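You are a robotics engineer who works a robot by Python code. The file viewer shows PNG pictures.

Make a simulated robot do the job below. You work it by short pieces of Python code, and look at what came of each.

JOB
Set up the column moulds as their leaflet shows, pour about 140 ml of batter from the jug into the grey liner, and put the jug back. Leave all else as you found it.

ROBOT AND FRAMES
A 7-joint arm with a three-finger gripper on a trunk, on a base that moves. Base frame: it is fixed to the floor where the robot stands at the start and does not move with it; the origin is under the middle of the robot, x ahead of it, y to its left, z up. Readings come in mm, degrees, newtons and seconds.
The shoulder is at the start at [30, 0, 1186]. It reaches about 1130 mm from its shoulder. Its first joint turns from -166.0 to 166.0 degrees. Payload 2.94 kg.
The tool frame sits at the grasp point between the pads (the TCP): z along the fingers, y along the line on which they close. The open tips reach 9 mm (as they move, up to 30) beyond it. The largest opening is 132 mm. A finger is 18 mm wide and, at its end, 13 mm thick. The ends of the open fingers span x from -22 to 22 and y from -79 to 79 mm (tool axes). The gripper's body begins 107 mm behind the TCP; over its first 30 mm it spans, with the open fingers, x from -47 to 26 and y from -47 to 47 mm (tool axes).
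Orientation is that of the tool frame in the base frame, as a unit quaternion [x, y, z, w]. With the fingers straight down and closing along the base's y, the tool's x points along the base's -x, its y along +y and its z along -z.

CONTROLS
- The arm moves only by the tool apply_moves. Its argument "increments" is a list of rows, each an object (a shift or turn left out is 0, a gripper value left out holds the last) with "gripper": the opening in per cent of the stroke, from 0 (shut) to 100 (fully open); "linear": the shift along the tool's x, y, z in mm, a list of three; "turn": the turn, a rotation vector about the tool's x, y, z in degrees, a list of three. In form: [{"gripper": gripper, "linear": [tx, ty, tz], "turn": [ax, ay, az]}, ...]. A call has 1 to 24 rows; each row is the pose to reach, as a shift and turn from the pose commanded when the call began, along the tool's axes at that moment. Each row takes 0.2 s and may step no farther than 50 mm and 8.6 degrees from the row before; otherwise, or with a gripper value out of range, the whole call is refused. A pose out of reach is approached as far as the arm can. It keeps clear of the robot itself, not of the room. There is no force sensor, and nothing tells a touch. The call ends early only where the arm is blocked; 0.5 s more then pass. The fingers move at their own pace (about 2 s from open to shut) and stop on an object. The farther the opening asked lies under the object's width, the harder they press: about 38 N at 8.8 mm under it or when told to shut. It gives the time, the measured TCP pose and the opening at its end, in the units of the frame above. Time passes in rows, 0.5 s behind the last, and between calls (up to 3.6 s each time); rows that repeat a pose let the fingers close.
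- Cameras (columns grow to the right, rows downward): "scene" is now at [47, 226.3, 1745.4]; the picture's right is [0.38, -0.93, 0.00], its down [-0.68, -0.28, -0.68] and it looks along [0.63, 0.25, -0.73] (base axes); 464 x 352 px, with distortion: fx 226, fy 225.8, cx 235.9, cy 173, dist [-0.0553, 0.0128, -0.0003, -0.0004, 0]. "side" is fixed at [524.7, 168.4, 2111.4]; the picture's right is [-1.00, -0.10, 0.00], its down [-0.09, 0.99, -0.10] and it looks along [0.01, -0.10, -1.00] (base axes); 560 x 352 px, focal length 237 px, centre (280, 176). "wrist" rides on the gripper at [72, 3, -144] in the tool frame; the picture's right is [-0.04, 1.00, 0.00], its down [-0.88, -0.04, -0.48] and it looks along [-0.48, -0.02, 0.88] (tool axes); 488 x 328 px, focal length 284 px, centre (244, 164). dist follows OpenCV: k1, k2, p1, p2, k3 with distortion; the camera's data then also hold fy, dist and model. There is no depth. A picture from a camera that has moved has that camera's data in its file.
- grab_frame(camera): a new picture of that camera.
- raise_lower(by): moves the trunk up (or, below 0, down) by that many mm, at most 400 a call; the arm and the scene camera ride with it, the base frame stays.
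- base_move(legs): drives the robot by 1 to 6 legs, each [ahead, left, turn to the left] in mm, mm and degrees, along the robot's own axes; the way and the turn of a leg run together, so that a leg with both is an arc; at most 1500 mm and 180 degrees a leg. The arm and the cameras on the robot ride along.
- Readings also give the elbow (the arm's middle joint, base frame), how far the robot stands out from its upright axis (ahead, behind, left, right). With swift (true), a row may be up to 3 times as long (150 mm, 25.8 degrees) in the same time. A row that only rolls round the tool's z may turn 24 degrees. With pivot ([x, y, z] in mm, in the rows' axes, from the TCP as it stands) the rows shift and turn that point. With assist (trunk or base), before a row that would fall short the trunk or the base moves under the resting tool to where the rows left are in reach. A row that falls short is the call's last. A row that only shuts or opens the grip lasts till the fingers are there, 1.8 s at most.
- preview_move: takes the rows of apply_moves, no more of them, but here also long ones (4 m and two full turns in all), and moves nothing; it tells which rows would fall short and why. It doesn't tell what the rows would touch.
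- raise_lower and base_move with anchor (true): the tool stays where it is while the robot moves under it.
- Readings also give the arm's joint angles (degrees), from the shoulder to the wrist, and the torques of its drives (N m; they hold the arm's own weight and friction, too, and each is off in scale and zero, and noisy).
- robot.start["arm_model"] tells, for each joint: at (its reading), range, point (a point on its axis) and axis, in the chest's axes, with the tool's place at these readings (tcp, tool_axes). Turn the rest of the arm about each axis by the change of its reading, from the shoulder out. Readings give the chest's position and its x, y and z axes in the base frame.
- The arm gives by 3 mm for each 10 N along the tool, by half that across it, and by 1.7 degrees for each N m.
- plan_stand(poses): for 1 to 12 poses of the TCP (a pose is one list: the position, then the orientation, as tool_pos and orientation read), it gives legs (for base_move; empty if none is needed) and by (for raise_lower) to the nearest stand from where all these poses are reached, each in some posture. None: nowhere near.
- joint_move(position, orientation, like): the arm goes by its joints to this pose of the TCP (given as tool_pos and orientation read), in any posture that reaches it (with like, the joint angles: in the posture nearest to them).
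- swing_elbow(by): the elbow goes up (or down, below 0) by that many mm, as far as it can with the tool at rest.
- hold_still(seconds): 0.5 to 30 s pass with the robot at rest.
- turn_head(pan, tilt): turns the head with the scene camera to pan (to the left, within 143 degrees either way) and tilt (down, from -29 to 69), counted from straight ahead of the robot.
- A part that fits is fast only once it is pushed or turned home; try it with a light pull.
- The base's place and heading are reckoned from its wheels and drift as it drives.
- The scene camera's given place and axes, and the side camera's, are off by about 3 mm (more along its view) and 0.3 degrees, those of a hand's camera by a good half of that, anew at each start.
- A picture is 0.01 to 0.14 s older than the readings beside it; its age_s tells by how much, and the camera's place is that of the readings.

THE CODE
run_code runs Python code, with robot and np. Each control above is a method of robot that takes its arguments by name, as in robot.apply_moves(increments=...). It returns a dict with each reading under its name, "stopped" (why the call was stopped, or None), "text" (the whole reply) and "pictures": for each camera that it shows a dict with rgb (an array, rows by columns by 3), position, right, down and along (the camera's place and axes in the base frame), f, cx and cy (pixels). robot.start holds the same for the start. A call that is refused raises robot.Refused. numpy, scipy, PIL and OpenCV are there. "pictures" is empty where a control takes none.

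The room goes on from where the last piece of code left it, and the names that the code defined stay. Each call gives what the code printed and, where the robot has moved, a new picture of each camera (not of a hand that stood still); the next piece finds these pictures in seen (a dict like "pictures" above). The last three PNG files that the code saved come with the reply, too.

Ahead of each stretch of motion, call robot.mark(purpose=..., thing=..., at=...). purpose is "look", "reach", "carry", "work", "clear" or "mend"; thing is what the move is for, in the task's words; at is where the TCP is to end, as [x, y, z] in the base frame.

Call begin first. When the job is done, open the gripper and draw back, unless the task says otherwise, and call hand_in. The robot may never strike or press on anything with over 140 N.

Request:
begin()

```text
The code runs in /workdir/runs/start0.
time_s: 0.0
tool_pos: [244.1, 434.9, 1142.3]
orientation: [0.0, 1.0, -0.001, -0.001]
gripper_width: 131.7
joint angles: [-63.7, -1.6, 22.0, 102.7, 0.0, 56.7, 63.7]
joint torques: [-3.72, -19.61, -19.65, -13.75, 0.14, 0.08, 0.01]
elbow: [78.2, 99.6, 1608.6]
trunk travel left (down, up): [-250.0, 290.0]
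robot x, y, heading: [2.1, 0.3, -0.3]
stands out: [304.0, 270.0, 523.0, 270.0]
chest position: [2.8, 3.7, 1186.4]
chest axes: [[1.0, 0.0, -0.0019], [0.0, 1.0, -0.0037], [0.0019, 0.0037, 1.0]]
head pan, tilt: [22.1, 47.1]
at 0 s; pictures: scene, wrist, side
```

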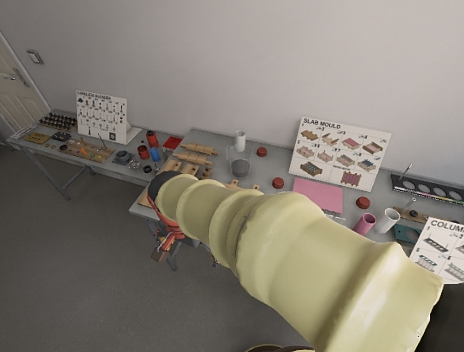

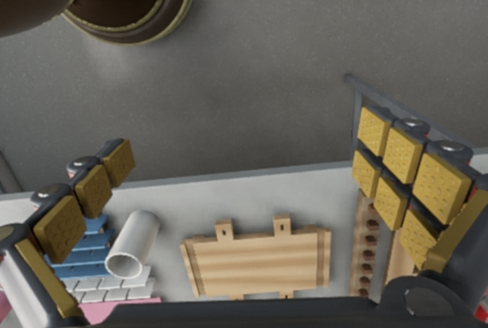

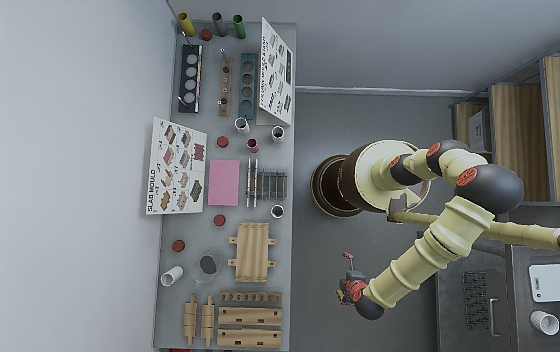

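```python
from PIL import Image
import cv2, json
print(robot.start.keys())
print(robot.start['text'])
print(robot.start['arm_model'])
for k,v in robot.start['pictures'].items():
    print(k,{a:b for a,b in v.items() if a!='rgb'})
def up(p,name,box=None,s=3):
    im=Image.fromarray(p['rgb'] if isinstance(p,dict) else p)
    if box: im=im.crop(box)
    im=im.resize((int(im.width*s),int(im.height*s)),Image.BICUBIC); im.save(name)
P=robot.start['pictures']
up(P['side'],'side.png',(130,0,330,352),4)
up(P['scene'],'scene.png',None,3)
```

```text
dict_keys(['stopped', 'text', 'time_s', 'tool_pos', 'orientation', 'gripper_width', 'joint angles', 'joint torques', 'elbow', 'trunk travel left (down, up)', 'robot x, y, heading', 'stands out', 'chest position', 'chest axes', 'head pan, tilt', 'pictures', 'arm_model'])
time_s: 0.0
tool_pos: [244.1, 434.9, 1142.3]
orientation: [0.0, 1.0, -0.001, -0.001]
gripper_width: 131.7
joint angles: [-63.7, -1.6, 22.0, 102.7, 0.0, 56.7, 63.7]
joint torques: [-3.72, -19.61, -19.65, -13.75, 0.14, 0.08, 0.01]
elbow: [78.2, 99.6, 1608.6]
trunk travel left (down, up): [-250.0, 290.0]
robot x, y, heading: [2.1, 0.3, -0.3]
stands out: [304.0, 270.0, 523.0, 270.0]
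chest position: [2.8, 3.7, 1186.4]
chest axes: [[1.0, 0.0, -0.0019], [0.0, 1.0, -0.0037], [0.0019, 0.0037, 1.0]]
head pan, tilt: [22.1, 47.1]
{'at': [-63.74, -1.56, 21.96, 102.71, 0.03, 56.73, 63.72], 'range': [[-164.0, 164.0], [-84.0, 118.0], [-26.0, 95.0], [2.0, 147.0], [-164.0, 164.0], [-115.0, 115.0], [-172.0, 172.0]], 'point': [[28.1, -3.7, -176.9], [27.8, -4.4, 1.1], [24.7, -10.7, 224.6], [76.0, 93.5, 420.2], [135.1, 213.2, 383.4], [239.4, 424.6, 231.0], [239.6, 425.0, 161.0]], 'axis': [[0.0019, 0.0037, -1.0], [-0.8968, 0.4425, -0.0001], [-0.8968, 0.4425, -0.0001], [-0.8968, 0.4425, -0.0001], [0.3717, 0.7532, -0.5427], [-0.8967, 0.4427, 0.0003], [0.0028, 0.0064, -1.0]], 'slides': [False, False, False, False, False, False, False], 'tcp': [240.2, 426.3, -36.9], 'tool_axes': [[-1.0, 0.0, -0.0028], [-0.0001, 1.0, 0.0064], [0.0028, 0.0064, -1.0]]}
scene {'position': array([  47. ,  226.3, 1745.4]), 'right': array([ 0.3755, -0.9268,  0.0027]), 'down': array([-0.68  , -0.2775, -0.6786]), 'along': array([ 0.6297,  0.253 , -0.7345]), 'f': 226.0, 'cx': 235.9, 'cy': 173.0, 'fy': 225.8, 'dist': array([-0.0553,  0.0128, -0.0003, -0.0004,  0.    ]), 'model': 'radial', 'age_s': 0.039}
wrist {'position': array([ 173. ,  437.2, 1288.1]), 'right': array([ 0.0424,  0.9991, -0.0014]), 'down': array([ 0.8791, -0.0366,  0.4754]), 'along': array([ 0.4749, -0.0213, -0.8798]), 'f': 283.5, 'cx': 244.0, 'cy': 164.0, 'age_s': 0.033}
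side {'position': array([ 524.7,  168.4, 2111.4]), 'right': array([-0.9954, -0.0954,  0.    ]), 'down': array([-0.0949,  0.9908, -0.0969]), 'along': array([ 0.0092, -0.0965, -0.9953]), 'f': 237.0, 'cx': 280.0, 'cy': 176.0, 'age_s': 0.049}
at 0 s; pictures: side.png, scene.png
```

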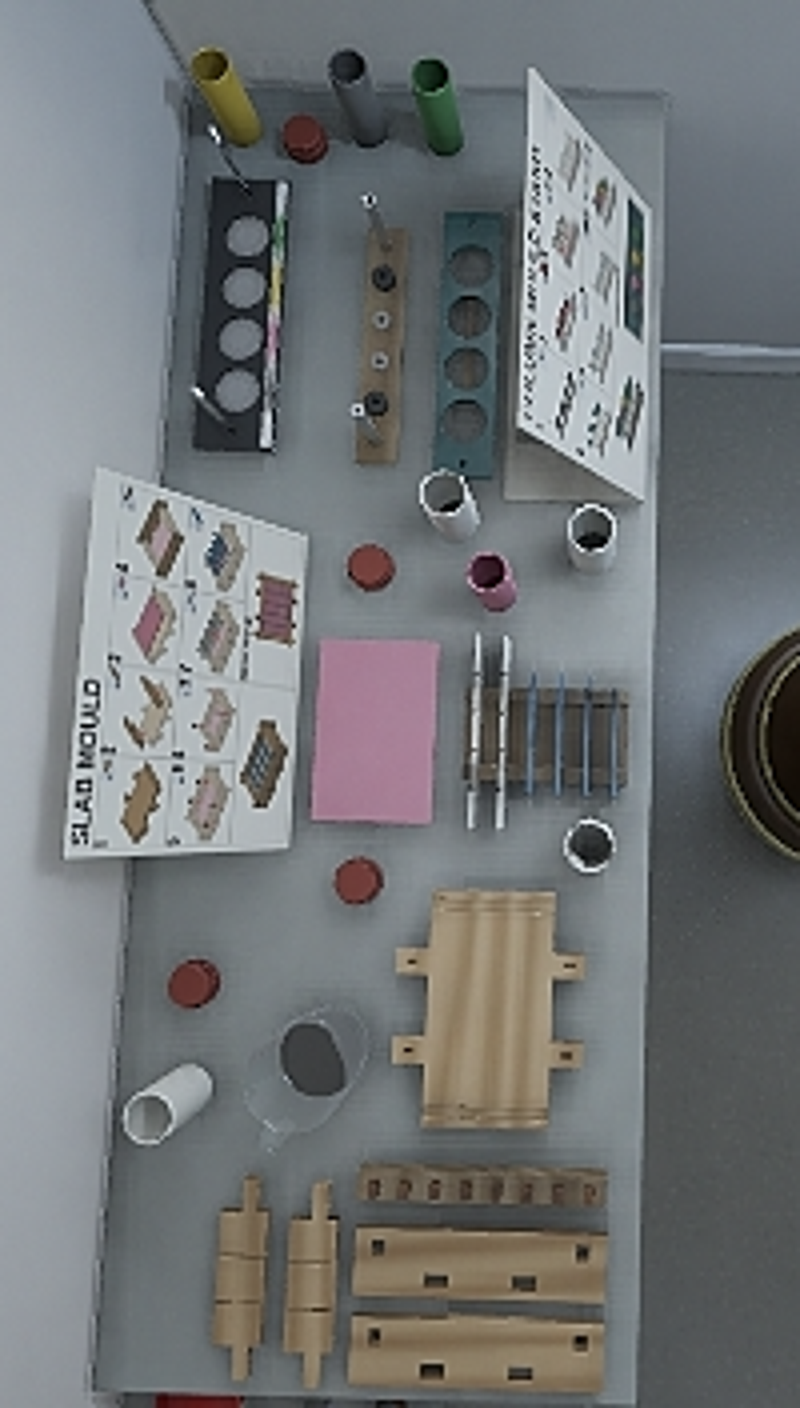

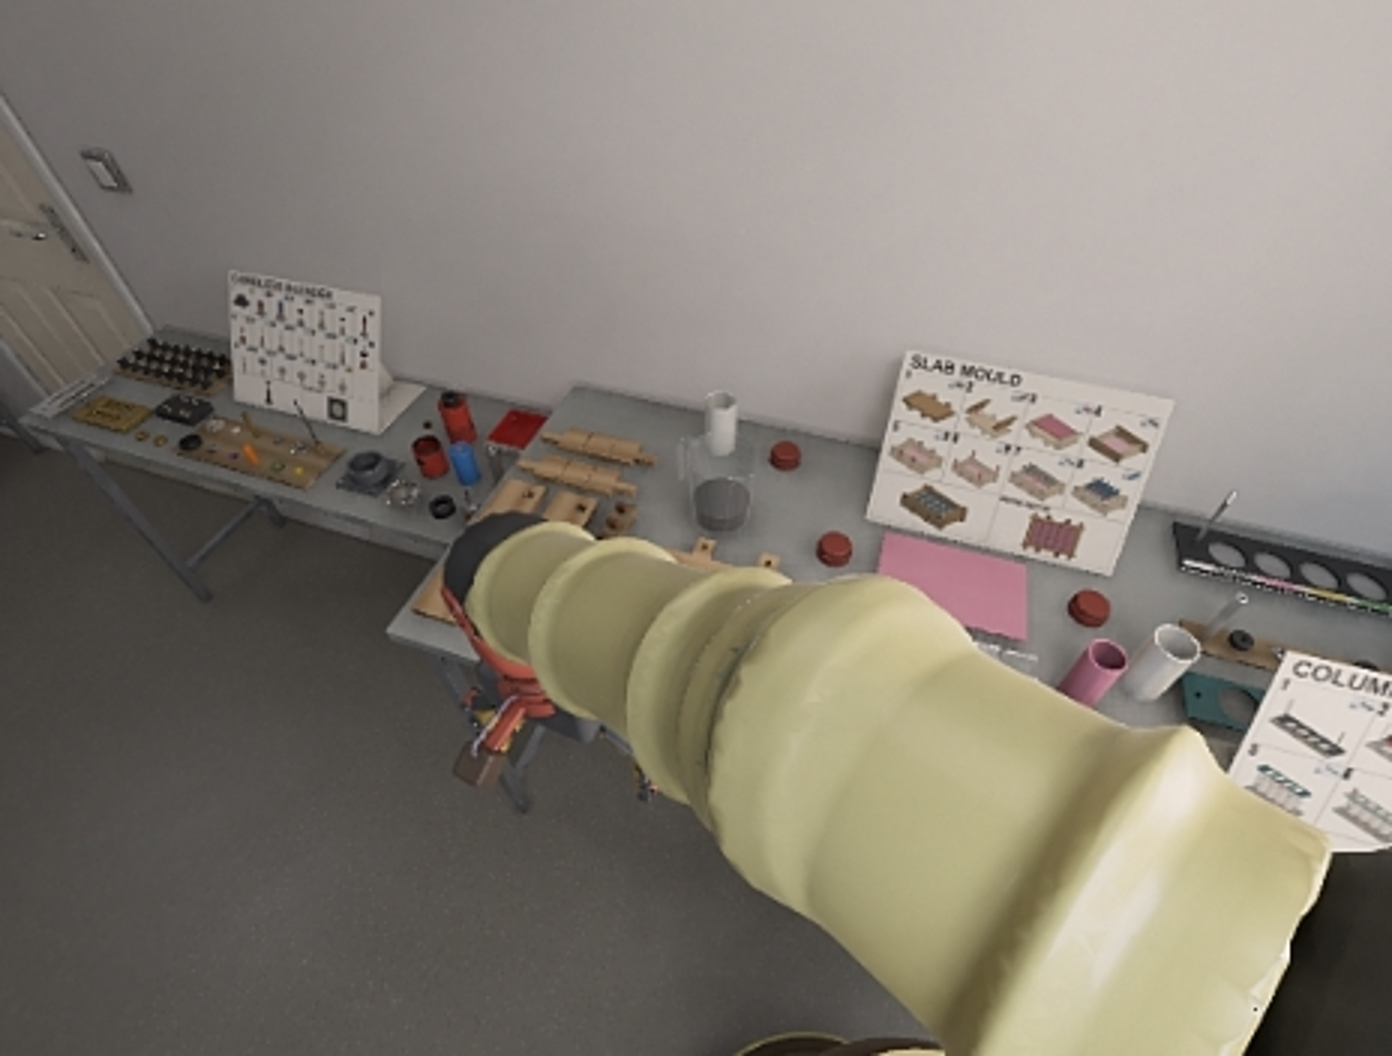

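```python
robot.mark(purpose="look", thing="column mould leaflet", at=[244,435,1142])
r=robot.turn_head(pan=-42,tilt=42)
print(r['text'])
S1=robot.grab_frame(camera='scene')['pictures']['scene']
print({a:b for a,b in S1.items() if a!='rgb'})
up(S1,'scene.png',None,3)
```

```text
time_s: 1.8
tool_pos: [244.1, 434.7, 1141.9]
orientation: [0.0, 1.0, -0.001, -0.001]
gripper_width: 131.7
joint angles: [-63.7, -1.5, 22.0, 102.7, 0.1, 56.8, 63.7]
joint torques: [-3.72, -20.68, -18.79, -13.52, 0.14, 0.18, -0.01]
elbow: [77.8, 102.2, 1603.9]
trunk travel left (down, up): [-250.0, 290.0]
robot x, y, heading: [2.1, 0.3, -0.3]
stands out: [304.0, 270.0, 523.0, 270.0]
chest position: [2.8, 3.6, 1186.4]
chest axes: [[1.0, 0.0, -0.0019], [0.0, 1.0, -0.0036], [0.0019, 0.0036, 1.0]]
head pan, tilt: [-41.9, 42.0]
{'position': array([  35.5,  140.5, 1753. ]), 'right': array([-0.668 , -0.7442,  0.004 ]), 'down': array([-0.4995,  0.4444, -0.7437]), 'along': array([ 0.5517, -0.4987, -0.6685]), 'f': 226.0, 'cx': 235.9, 'cy': 173.0, 'fy': 225.8, 'dist': array([-0.0553,  0.0128, -0.0003, -0.0004,  0.    ]), 'model': 'radial', 'age_s': 0.048}
at 2 s; pictures: scene, wrist, side, scene.png
```

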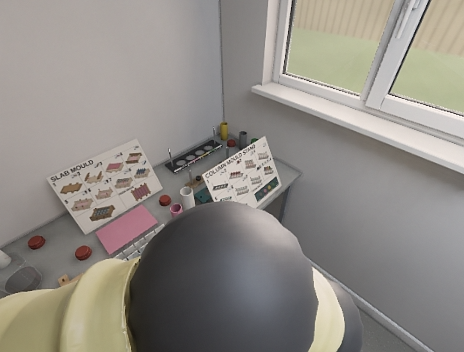

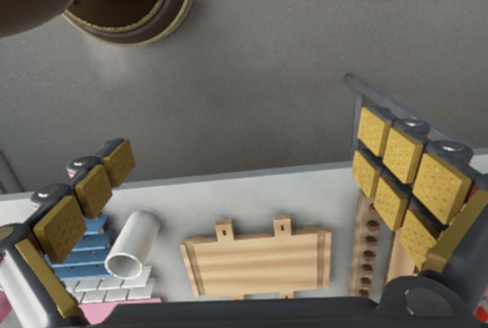

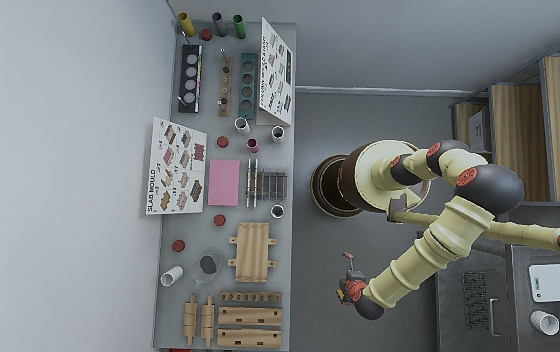

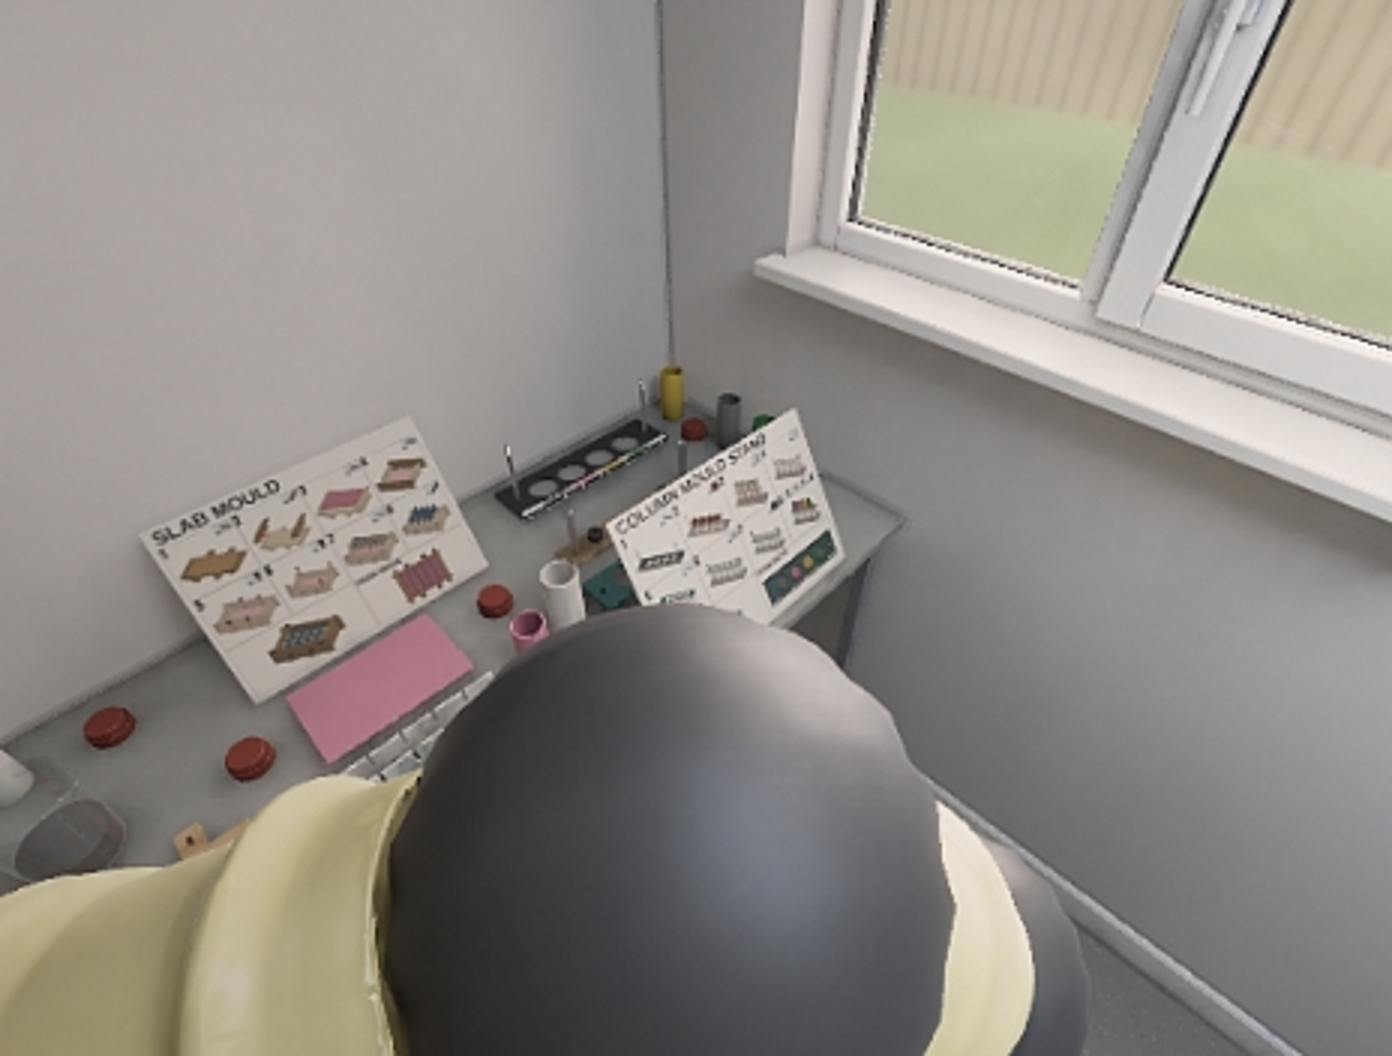

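```python
from scipy.spatial.transform import Rotation as Rot
np.set_printoptions(precision=1,suppress=True,linewidth=150)
def ray(p,u,v):
    x=(u-p['cx'])/p['f']; y=(v-p['cy'])/p.get('fy',p['f'])
    if 'dist' in p and p['dist'] is not None:
        K=np.array([[p['f'],0,p['cx']],[0,p.get('fy',p['f']),p['cy']],[0,0,1]])
        x,y=cv2.undistortPoints(np.array([[[u,v]]],float),K,np.array(p['dist']))[0,0]
    d=x*np.array(p['right'])+y*np.array(p['down'])+np.array(p['along'])
    return np.array(p['position'],float),d/np.linalg.norm(d)
def proj(p,X):
    X=np.atleast_2d(np.array(X,float))-np.array(p['position'])
    z=X@p['along']; x=X@p['right']/z; y=X@p['down']/z
    if 'dist' in p and p['dist'] is not None:
        k1,k2,p1,p2,k3=p['dist']; r2=x*x+y*y; g=1+k1*r2+k2*r2**2+k3*r2**3
        x,y=x*g+2*p1*x*y+p2*(r2+2*x*x), y*g+p1*(r2+2*y*y)+2*p2*x*y
    return np.stack([p['cx']+p['f']*x,p['cy']+p.get('fy',p['f'])*y],-1)
def onz(p,u,v,z):
    o,d=ray(p,u,v); return o+d*(z-o[2])/d[2]
def tri(*obs):
    A=np.zeros((3,3));b=np.zeros(3);rs=[]
    for p,u,v in obs:
        o,d=ray(p,u,v);M=np.eye(3)-np.outer(d,d);A+=M;b+=M@o;rs.append((o,M))
    X=np.linalg.solve(A,b)
    return X,[round(float(np.linalg.norm(M@(X-o))),1) for o,M in rs]
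SD=P['side']; S0=P['scene']
def sd(u,v): return (SD,130+u/4,v/4)
for nm,a,b in [('pink',(311,820),(288,695)),('pink',(321,640),(426,613)),('pink',(440,643),(473,668)),('pink',(433,823),(328,762)),
  ('leafTL',(516,427),(604,526)),('leafTR',(530,68),(795,408)),('leafBR',(652,207),(847,557)),('tablecorner',(666,94),(908,519)),
  ('yellowtop',(211,66),(672,371)),('greytop',(347,67),(729,398)),('whitetop',(445,492),(559,572)),('pinktop',(490,573),(528,622)),
  ('rod1',(197,391),(507,448)),('rod2',(213,129),(641,381)),('cap',(371,567),(495,596)),('cap',(358,882),(250,752)),('cap',(193,986),(108,721)),
  ('slabTL',(65,857),(139,534)),('slabTR',(96,467),(409,417)),('slabBR',(308,536),(489,568)),('slabBL',(291,848),(256,704))]:
    print(nm,*tri(sd(*a),(S1,b[0]/3,b[1]/3)))
```

```text
pink [897.9 234.4 862.8] [0.8, 0.8]
pink [915.7  -3.  858.3] [0.1, 0.1]
pink [756.7 -11.7 859.9] [2.3, 2.3]
pink [737.2 224.3 871.2] [0.9, 0.9]
leafTL [ 654.8 -223.  1107.1] [0.7, 0.7]
leafTR [ 682.2 -646.6 1108. ] [1.3, 1.3]
leafBR [ 530.8 -665.3  842.4] [0.8, 0.8]
tablecorner [ 525.  -852.9  828.8] [2.5, 2.5]
yellowtop [1117.  -723.4  967.2] [0.8, 0.8]
greytop [ 939.1 -735.   972.7] [1.2, 1.2]
whitetop [ 753.  -187.5  961.3] [1.4, 1.4]
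pinktop [684.1 -89.6 975.3] [0.8, 0.8]
rod1 [1060.5 -273.7  998.2] [0.5, 0.5]
rod2 [1087.6 -614.5  997.2] [0.5, 0.5]
cap [ 856.7 -106.2  874. ] [1.4, 1.4]
cap [824.6 306.6 873.6] [0.8, 0.8]
cap [1017.1  456.4  876.4] [0.4, 0.4]
slabTL [1072.3  285.1 1114.9] [1.1, 1.1]
slabTR [1104.5 -132.5 1109.7] [1.7, 1.7]
slabBR [ 956.1 -144.4  842.8] [2.0, 2.0]
slabBL [921.6 276.2 855.2] [1.9, 1.9]
at 2 s; pictures: none, as the robot has not moved
```

```python
from scipy.spatial.transform import Slerp
ST={'r':r}
def upd(r):
    ST['r']=r; ST['p']=np.array(r['tool_pos'],float); ST['R']=Rot.from_quat(r['orientation']); return r
upd(r)
def ori(yaw=0,pitch=0,roll=0):
    # tool down, camera on the near side; pitch leans fingers forward; yaw about base z; roll about tool z
    return Rot.from_euler('z',yaw,degrees=True)*Rot.from_euler('y',-pitch,degrees=True)*Rot.from_quat([0,1,0,0])*Rot.from_euler('z',roll,degrees=True)
def dense(wps,p0,R0,blend=40):
    # polyline with rounded corners -> dense samples (pos, rot, waypoint coordinate)
    Ps=[np.array(p0,float)]+[np.array(w[0],float) for w in wps]; Rs=[R0]+[w[1] for w in wps]
    L=[max(np.linalg.norm(Ps[i+1]-Ps[i]),np.degrees((Rs[i].inv()*Rs[i+1]).magnitude())*5.8,1e-3) for i in range(len(wps))]
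    cs=np.r_[0,np.cumsum(L)]; n=max(int(cs[-1]/1.0),20)+1; s=np.linspace(0,cs[-1],n)
    pos=np.stack([np.interp(s,cs,[p[k] for p in Ps]) for k in range(3)],1)
    q=Slerp(cs,Rot.concatenate(Rs))(np.clip(s,0,cs[-1])).as_quat()
    for i in range(1,n):
        if q[i]@q[i-1]<0:q[i]*=-1
    if blend>0 and len(wps)>1:
        h=int(blend/(s[1]-s[0])); pp=pos.copy(); qq=q.copy()
        for i in range(n):
            k=min(h,i,n-1-i); pp[i]=pos[i-k:i+k+1].mean(0); qq[i]=q[i-k:i+k+1].mean(0)
        pos,q=pp,qq
    return pos,Rot.from_quat(q),np.interp(s,cs,np.arange(len(cs)))
def plan(wps,v=46,w=8.0,blend=40,p0=None,R0=None,vend=None,acc=22):
    # wps: (pos, Rot[, gripper]); returns list of (pos,Rot,grip)
    p0=ST['p'] if p0 is None else p0; R0=ST['R'] if R0 is None else R0
    pos,R,c=dense(wps,p0,R0,blend)
    dl=np.linalg.norm(np.diff(pos,axis=0),axis=1); da=np.degrees((R[:-1].inv()*R[1:]).magnitude())
    s=np.r_[0,np.cumsum(np.maximum(np.maximum(dl,da*v/w),1e-9))]; T=s[-1]
    for n in range(1,400):
        i=np.arange(n); prof=np.minimum(np.minimum(acc*(i+1),(vend or acc)+acc*(n-1-i)),v).astype(float)
        if prof.sum()>=T: break
    t=np.cumsum(prof)/prof.sum()*T; out=[]
    for tt in t:
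        f=np.interp(tt,s,np.arange(len(s))); i=min(int(f),len(s)-2); a=f-i
        wi=min(max(int(np.ceil(c[i]*(1-a)+c[i+1]*a-1e-6))-1,0),len(wps)-1)
        out.append((pos[i]*(1-a)+pos[i+1]*a,R[i]*Rot.from_rotvec(a*(R[i].inv()*R[i+1]).as_rotvec()),wps[wi][2] if len(wps[wi])>2 else None))
    return out
def rows(pl,p0=None,R0=None):
    p0=ST['p'] if p0 is None else p0; R0=ST['R'] if R0 is None else R0
    o=[]
    for p,R,g in pl:
        d={'linear':[float(x) for x in R0.inv().apply(np.array(p)-p0)],'turn':[float(x) for x in np.degrees((R0.inv()*R).as_rotvec())]}
        if g is not None:d['gripper']=float(g)
        o.append(d)
    return o
def show(r):
    print('t',r['time_s'],'pos',r['tool_pos'],'q',r['orientation'],'w',r['gripper_width'],'J',r['joint angles'],'T',r['joint torques'],'elbow',r['elbow'],'base',r['robot x, y, heading'],'trunk',r['trunk travel left (down, up)'],'STOP' if r['stopped'] else '',r['stopped'] or '')
PICS=[]
def run(pl,**kw):
    nch=int(np.ceil(len(pl)/24)); sz=int(np.ceil(len(pl)/nch))
    for i in range(0,len(pl),sz):
        ch=pl[i:i+sz]
        r=upd(robot.apply_moves(increments=rows(ch),**kw)); PICS.append(r['pictures']); show(r)
        e=np.linalg.norm(ST['p']-ch[-1][0])
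        if r['stopped'] or e>12:
            print('!! off by',e,r['text']); raise RuntimeError('move fell short')
    return r
def go(wps,**kw): return run(plan(wps,**kw))
def prev(wps):
    r=robot.preview_move(increments=rows([(w[0],w[1],None) for w in wps])); print(r['text']); return r
Rl=ori(3.5,31)
wps=[((400,150,1200),ori(0,20)),((440,-250,1170),ori(2,28)),((470,-452,1075),Rl)]
prev(wps)
print(len(plan(wps)))
```

```text
every row is in reach
22
at 2 s; pictures: scene, wrist, side
```

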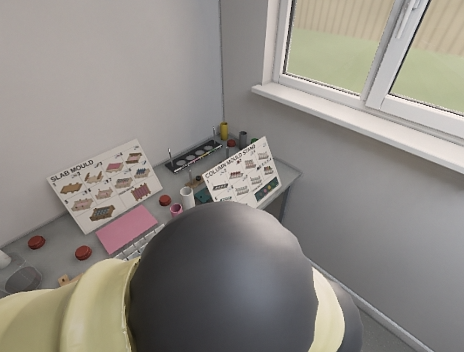

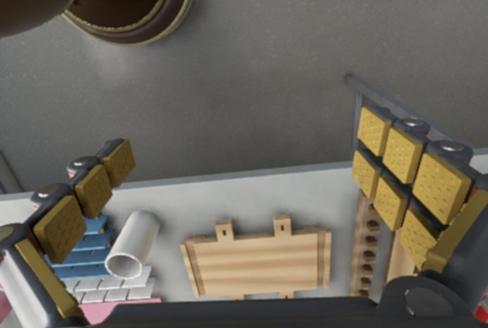

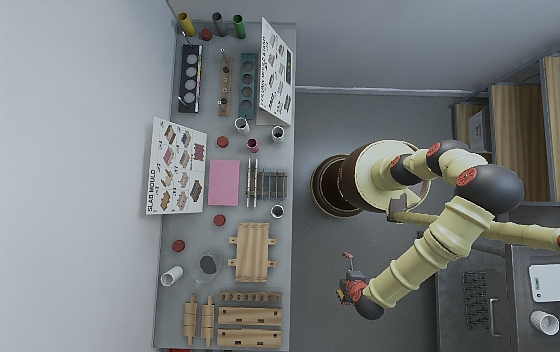

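```python
robot.mark(purpose="look", thing="column mould leaflet", at=[487,-350,1061])
r=go([((420,150,1200),ori(0,20))])
WA=r['pictures']['wrist']
r=go([((450,-150,1150),ori(2,28)),((487,-350,1061),Rl)])
WB=r['pictures']['wrist']
def upr(p,name,box=None,s=3):
    im=Image.fromarray(p['rgb'])
    if box: im=im.crop(box)
    im.resize((int(im.width*s),int(im.height*s)),Image.BICUBIC).rotate(180).save(name)
upr(WA,'a.png'); upr(WB,'b.png')
```

```text
t 4.7 pos [420.5, 150.5, 1203.0] q [0.001, 0.985, -0.001, 0.173] w 131.7 J [-26.4, -23.2, 21.9, 119.8, -12.7, 44.1, 34.3] T [-2.62, -9.89, -15.76, -15.04, -0.09, -0.35, -0.05] elbow [-18.2, -21.3, 1615.4] base [2.1, 0.3, -0.3] trunk [-250.0, 290.0]  
Traceback (most recent call last):
  File "code5", line 4, in <module>
    WA=r['pictures']['wrist']
       ~~~~~~~~~~~~~^^^^^^^^^
KeyError: 'wrist'
at 5 s; pictures: scene, wrist, side
```

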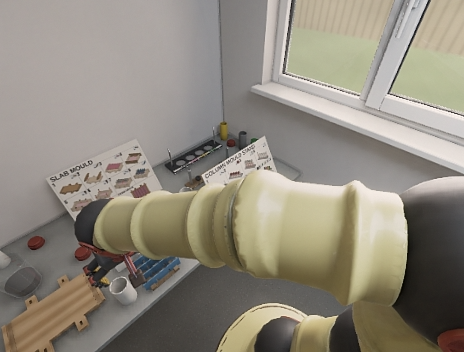

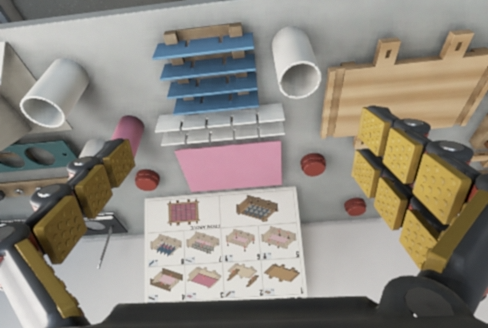

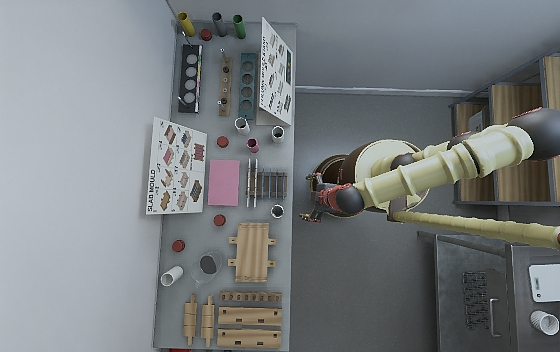

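```python
WA=seen['wrist']; SA=seen['scene']; SDA=seen['side']
def grab(c='wrist'): return robot.grab_frame(camera=c)['pictures'][c]
r=go([((450,-150,1150),ori(2,28)),((487,-350,1061),Rl)])
WB=grab()
def upr(p,name,box=None,s=3):
    im=Image.fromarray(p['rgb'] if isinstance(p,dict) else p)
    if box: im=im.crop(box)
    im.resize((int(im.width*s),int(im.height*s)),Image.BICUBIC).rotate(180).save(name)
upr(WB,'b.png')
```

```text
t 8.5 pos [489.8, -351.8, 1060.3] q [-0.029, 0.963, 0.011, 0.267] w 131.7 J [48.6, -3.7, 43.2, 95.8, 47.3, 34.0, -89.7] T [-2.54, -21.02, -22.1, -12.95, 0.85, 0.34, 0.01] elbow [131.4, -118.1, 1556.1] base [2.1, 0.3, -0.3] trunk [-250.0, 290.0]
at 8 s; pictures: scene, wrist, side, b.png
```

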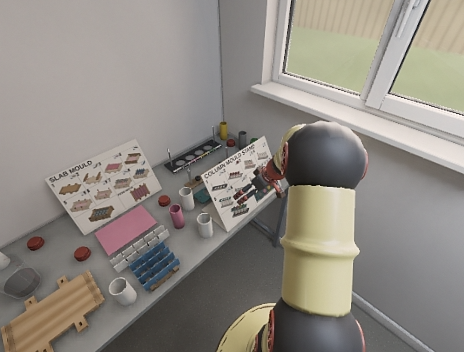

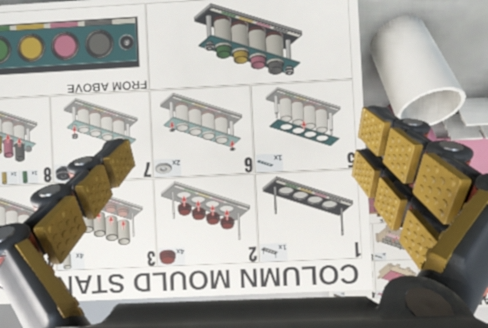

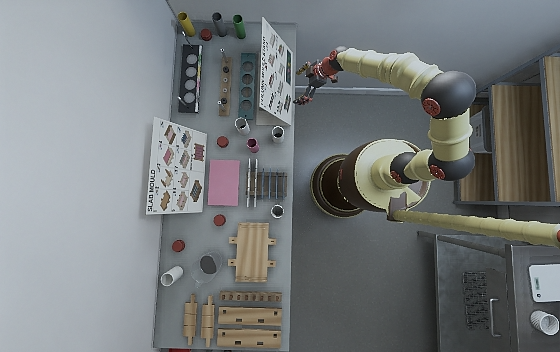

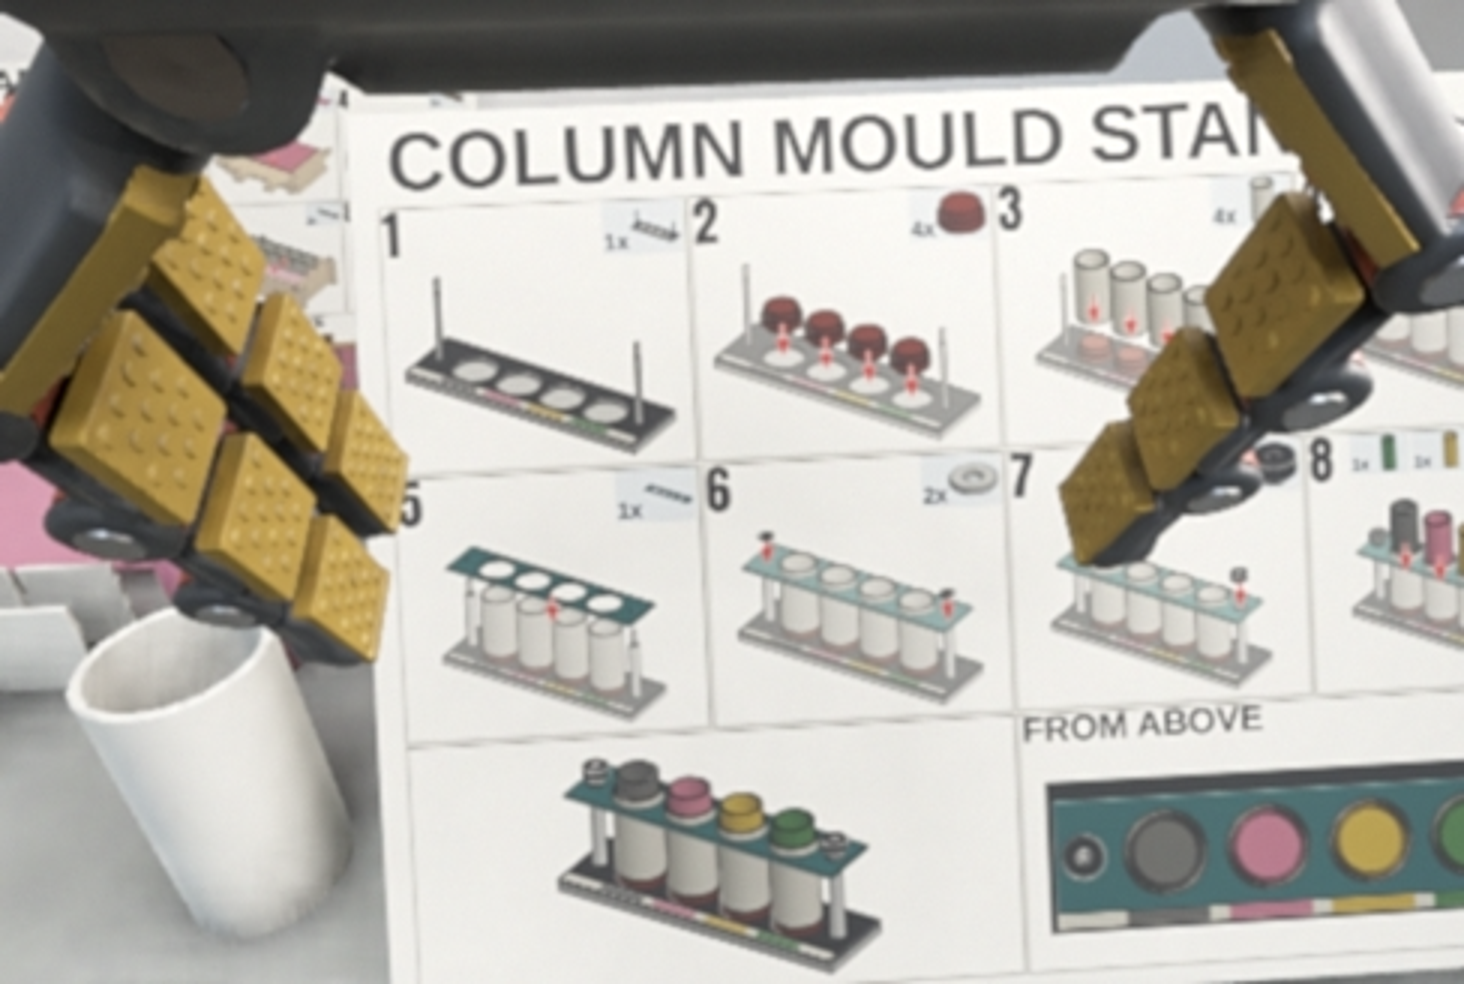

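```python
robot.mark(purpose="look", thing="column mould leaflet", at=[515,-540,1075])
r=go([((515,-540,1075),Rl)])
WC=grab()
upr(WC,'c.png')
upr(WB,'b.png',(150,0,370,270),5)
```

```text
t 10.2 pos [511.6, -538.7, 1073.9] q [-0.032, 0.963, 0.009, 0.269] w 131.7 J [58.1, 18.8, 33.6, 71.2, 38.7, 47.1, -86.4] T [-3.35, -30.53, -23.98, -13.78, 1.13, 0.22, 0.07] elbow [176.3, -232.7, 1502.8] base [2.1, 0.3, -0.3] trunk [-250.0, 290.0]
at 10 s; pictures: scene, wrist, side, c.png, b.png
```

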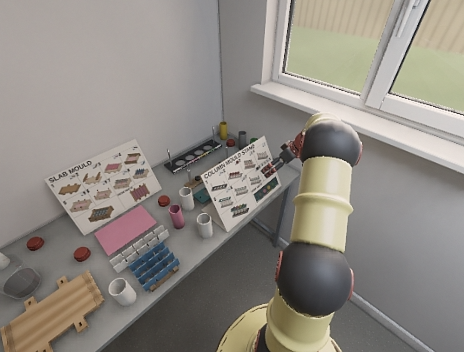

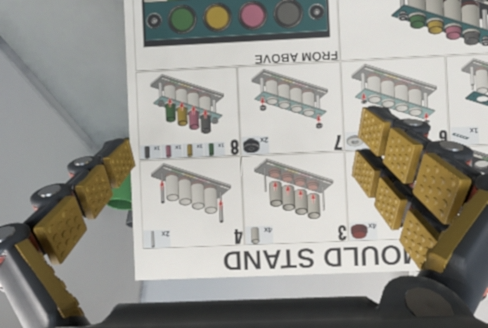

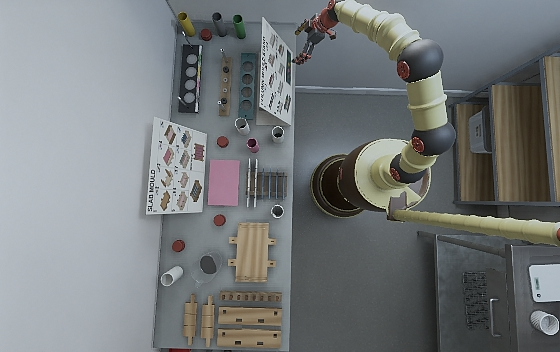

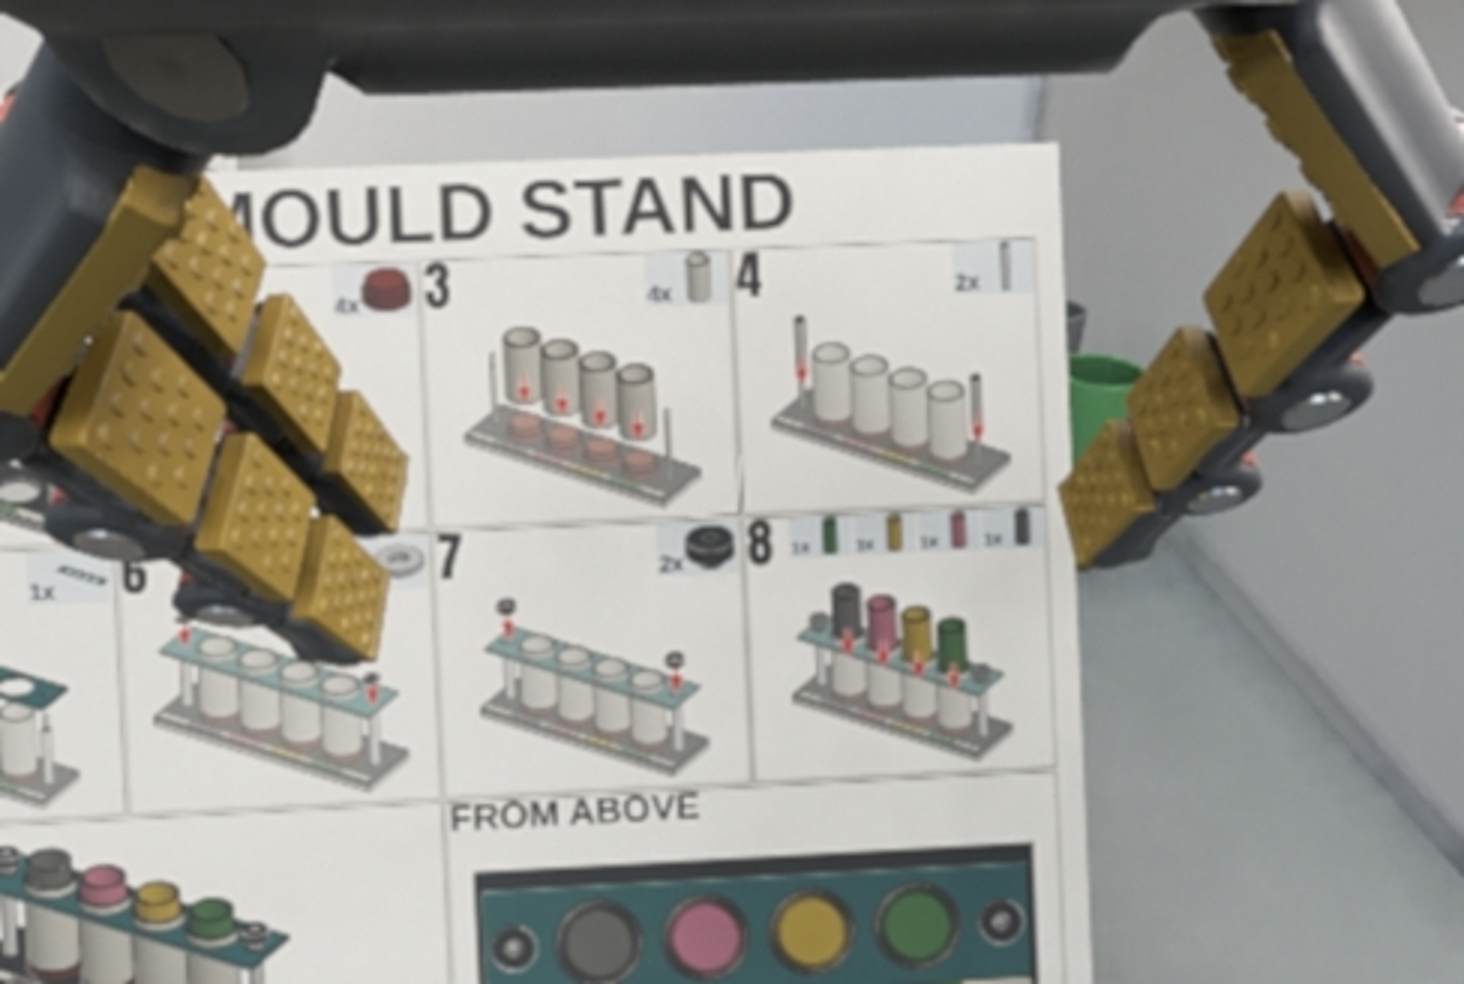

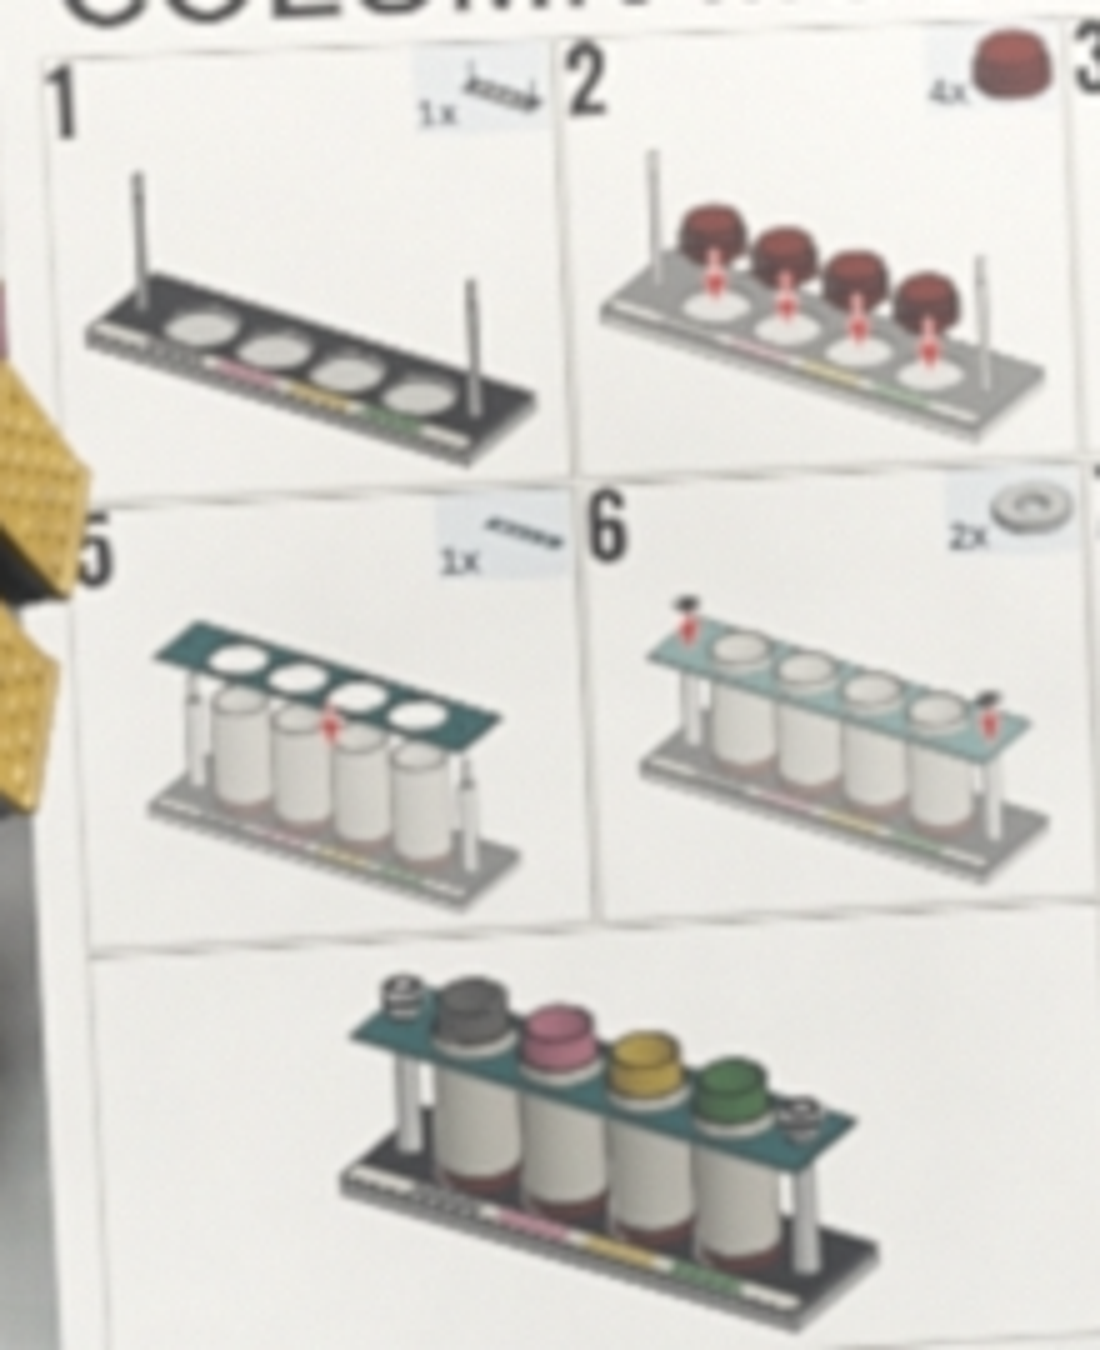

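```python
def avg(c='wrist',n=6):
    ps=[grab(c) for i in range(n)]
    p=dict(ps[-1]); p['rgb']=np.clip(np.mean([q['rgb'].astype(float) for q in ps],0)+.5,0,255).astype(np.uint8); return p
WC=avg('wrist'); SDC=avg('side'); SC=avg('scene')
upr(WC,'c.png',(135,55,350,250),6)
up(SDC,'side.png',(170,5,300,160),8)
up(SC,'scene.png',(0,100,300,340),5)
```

```text
at 10 s; pictures: c.png, side.png, scene.png
```

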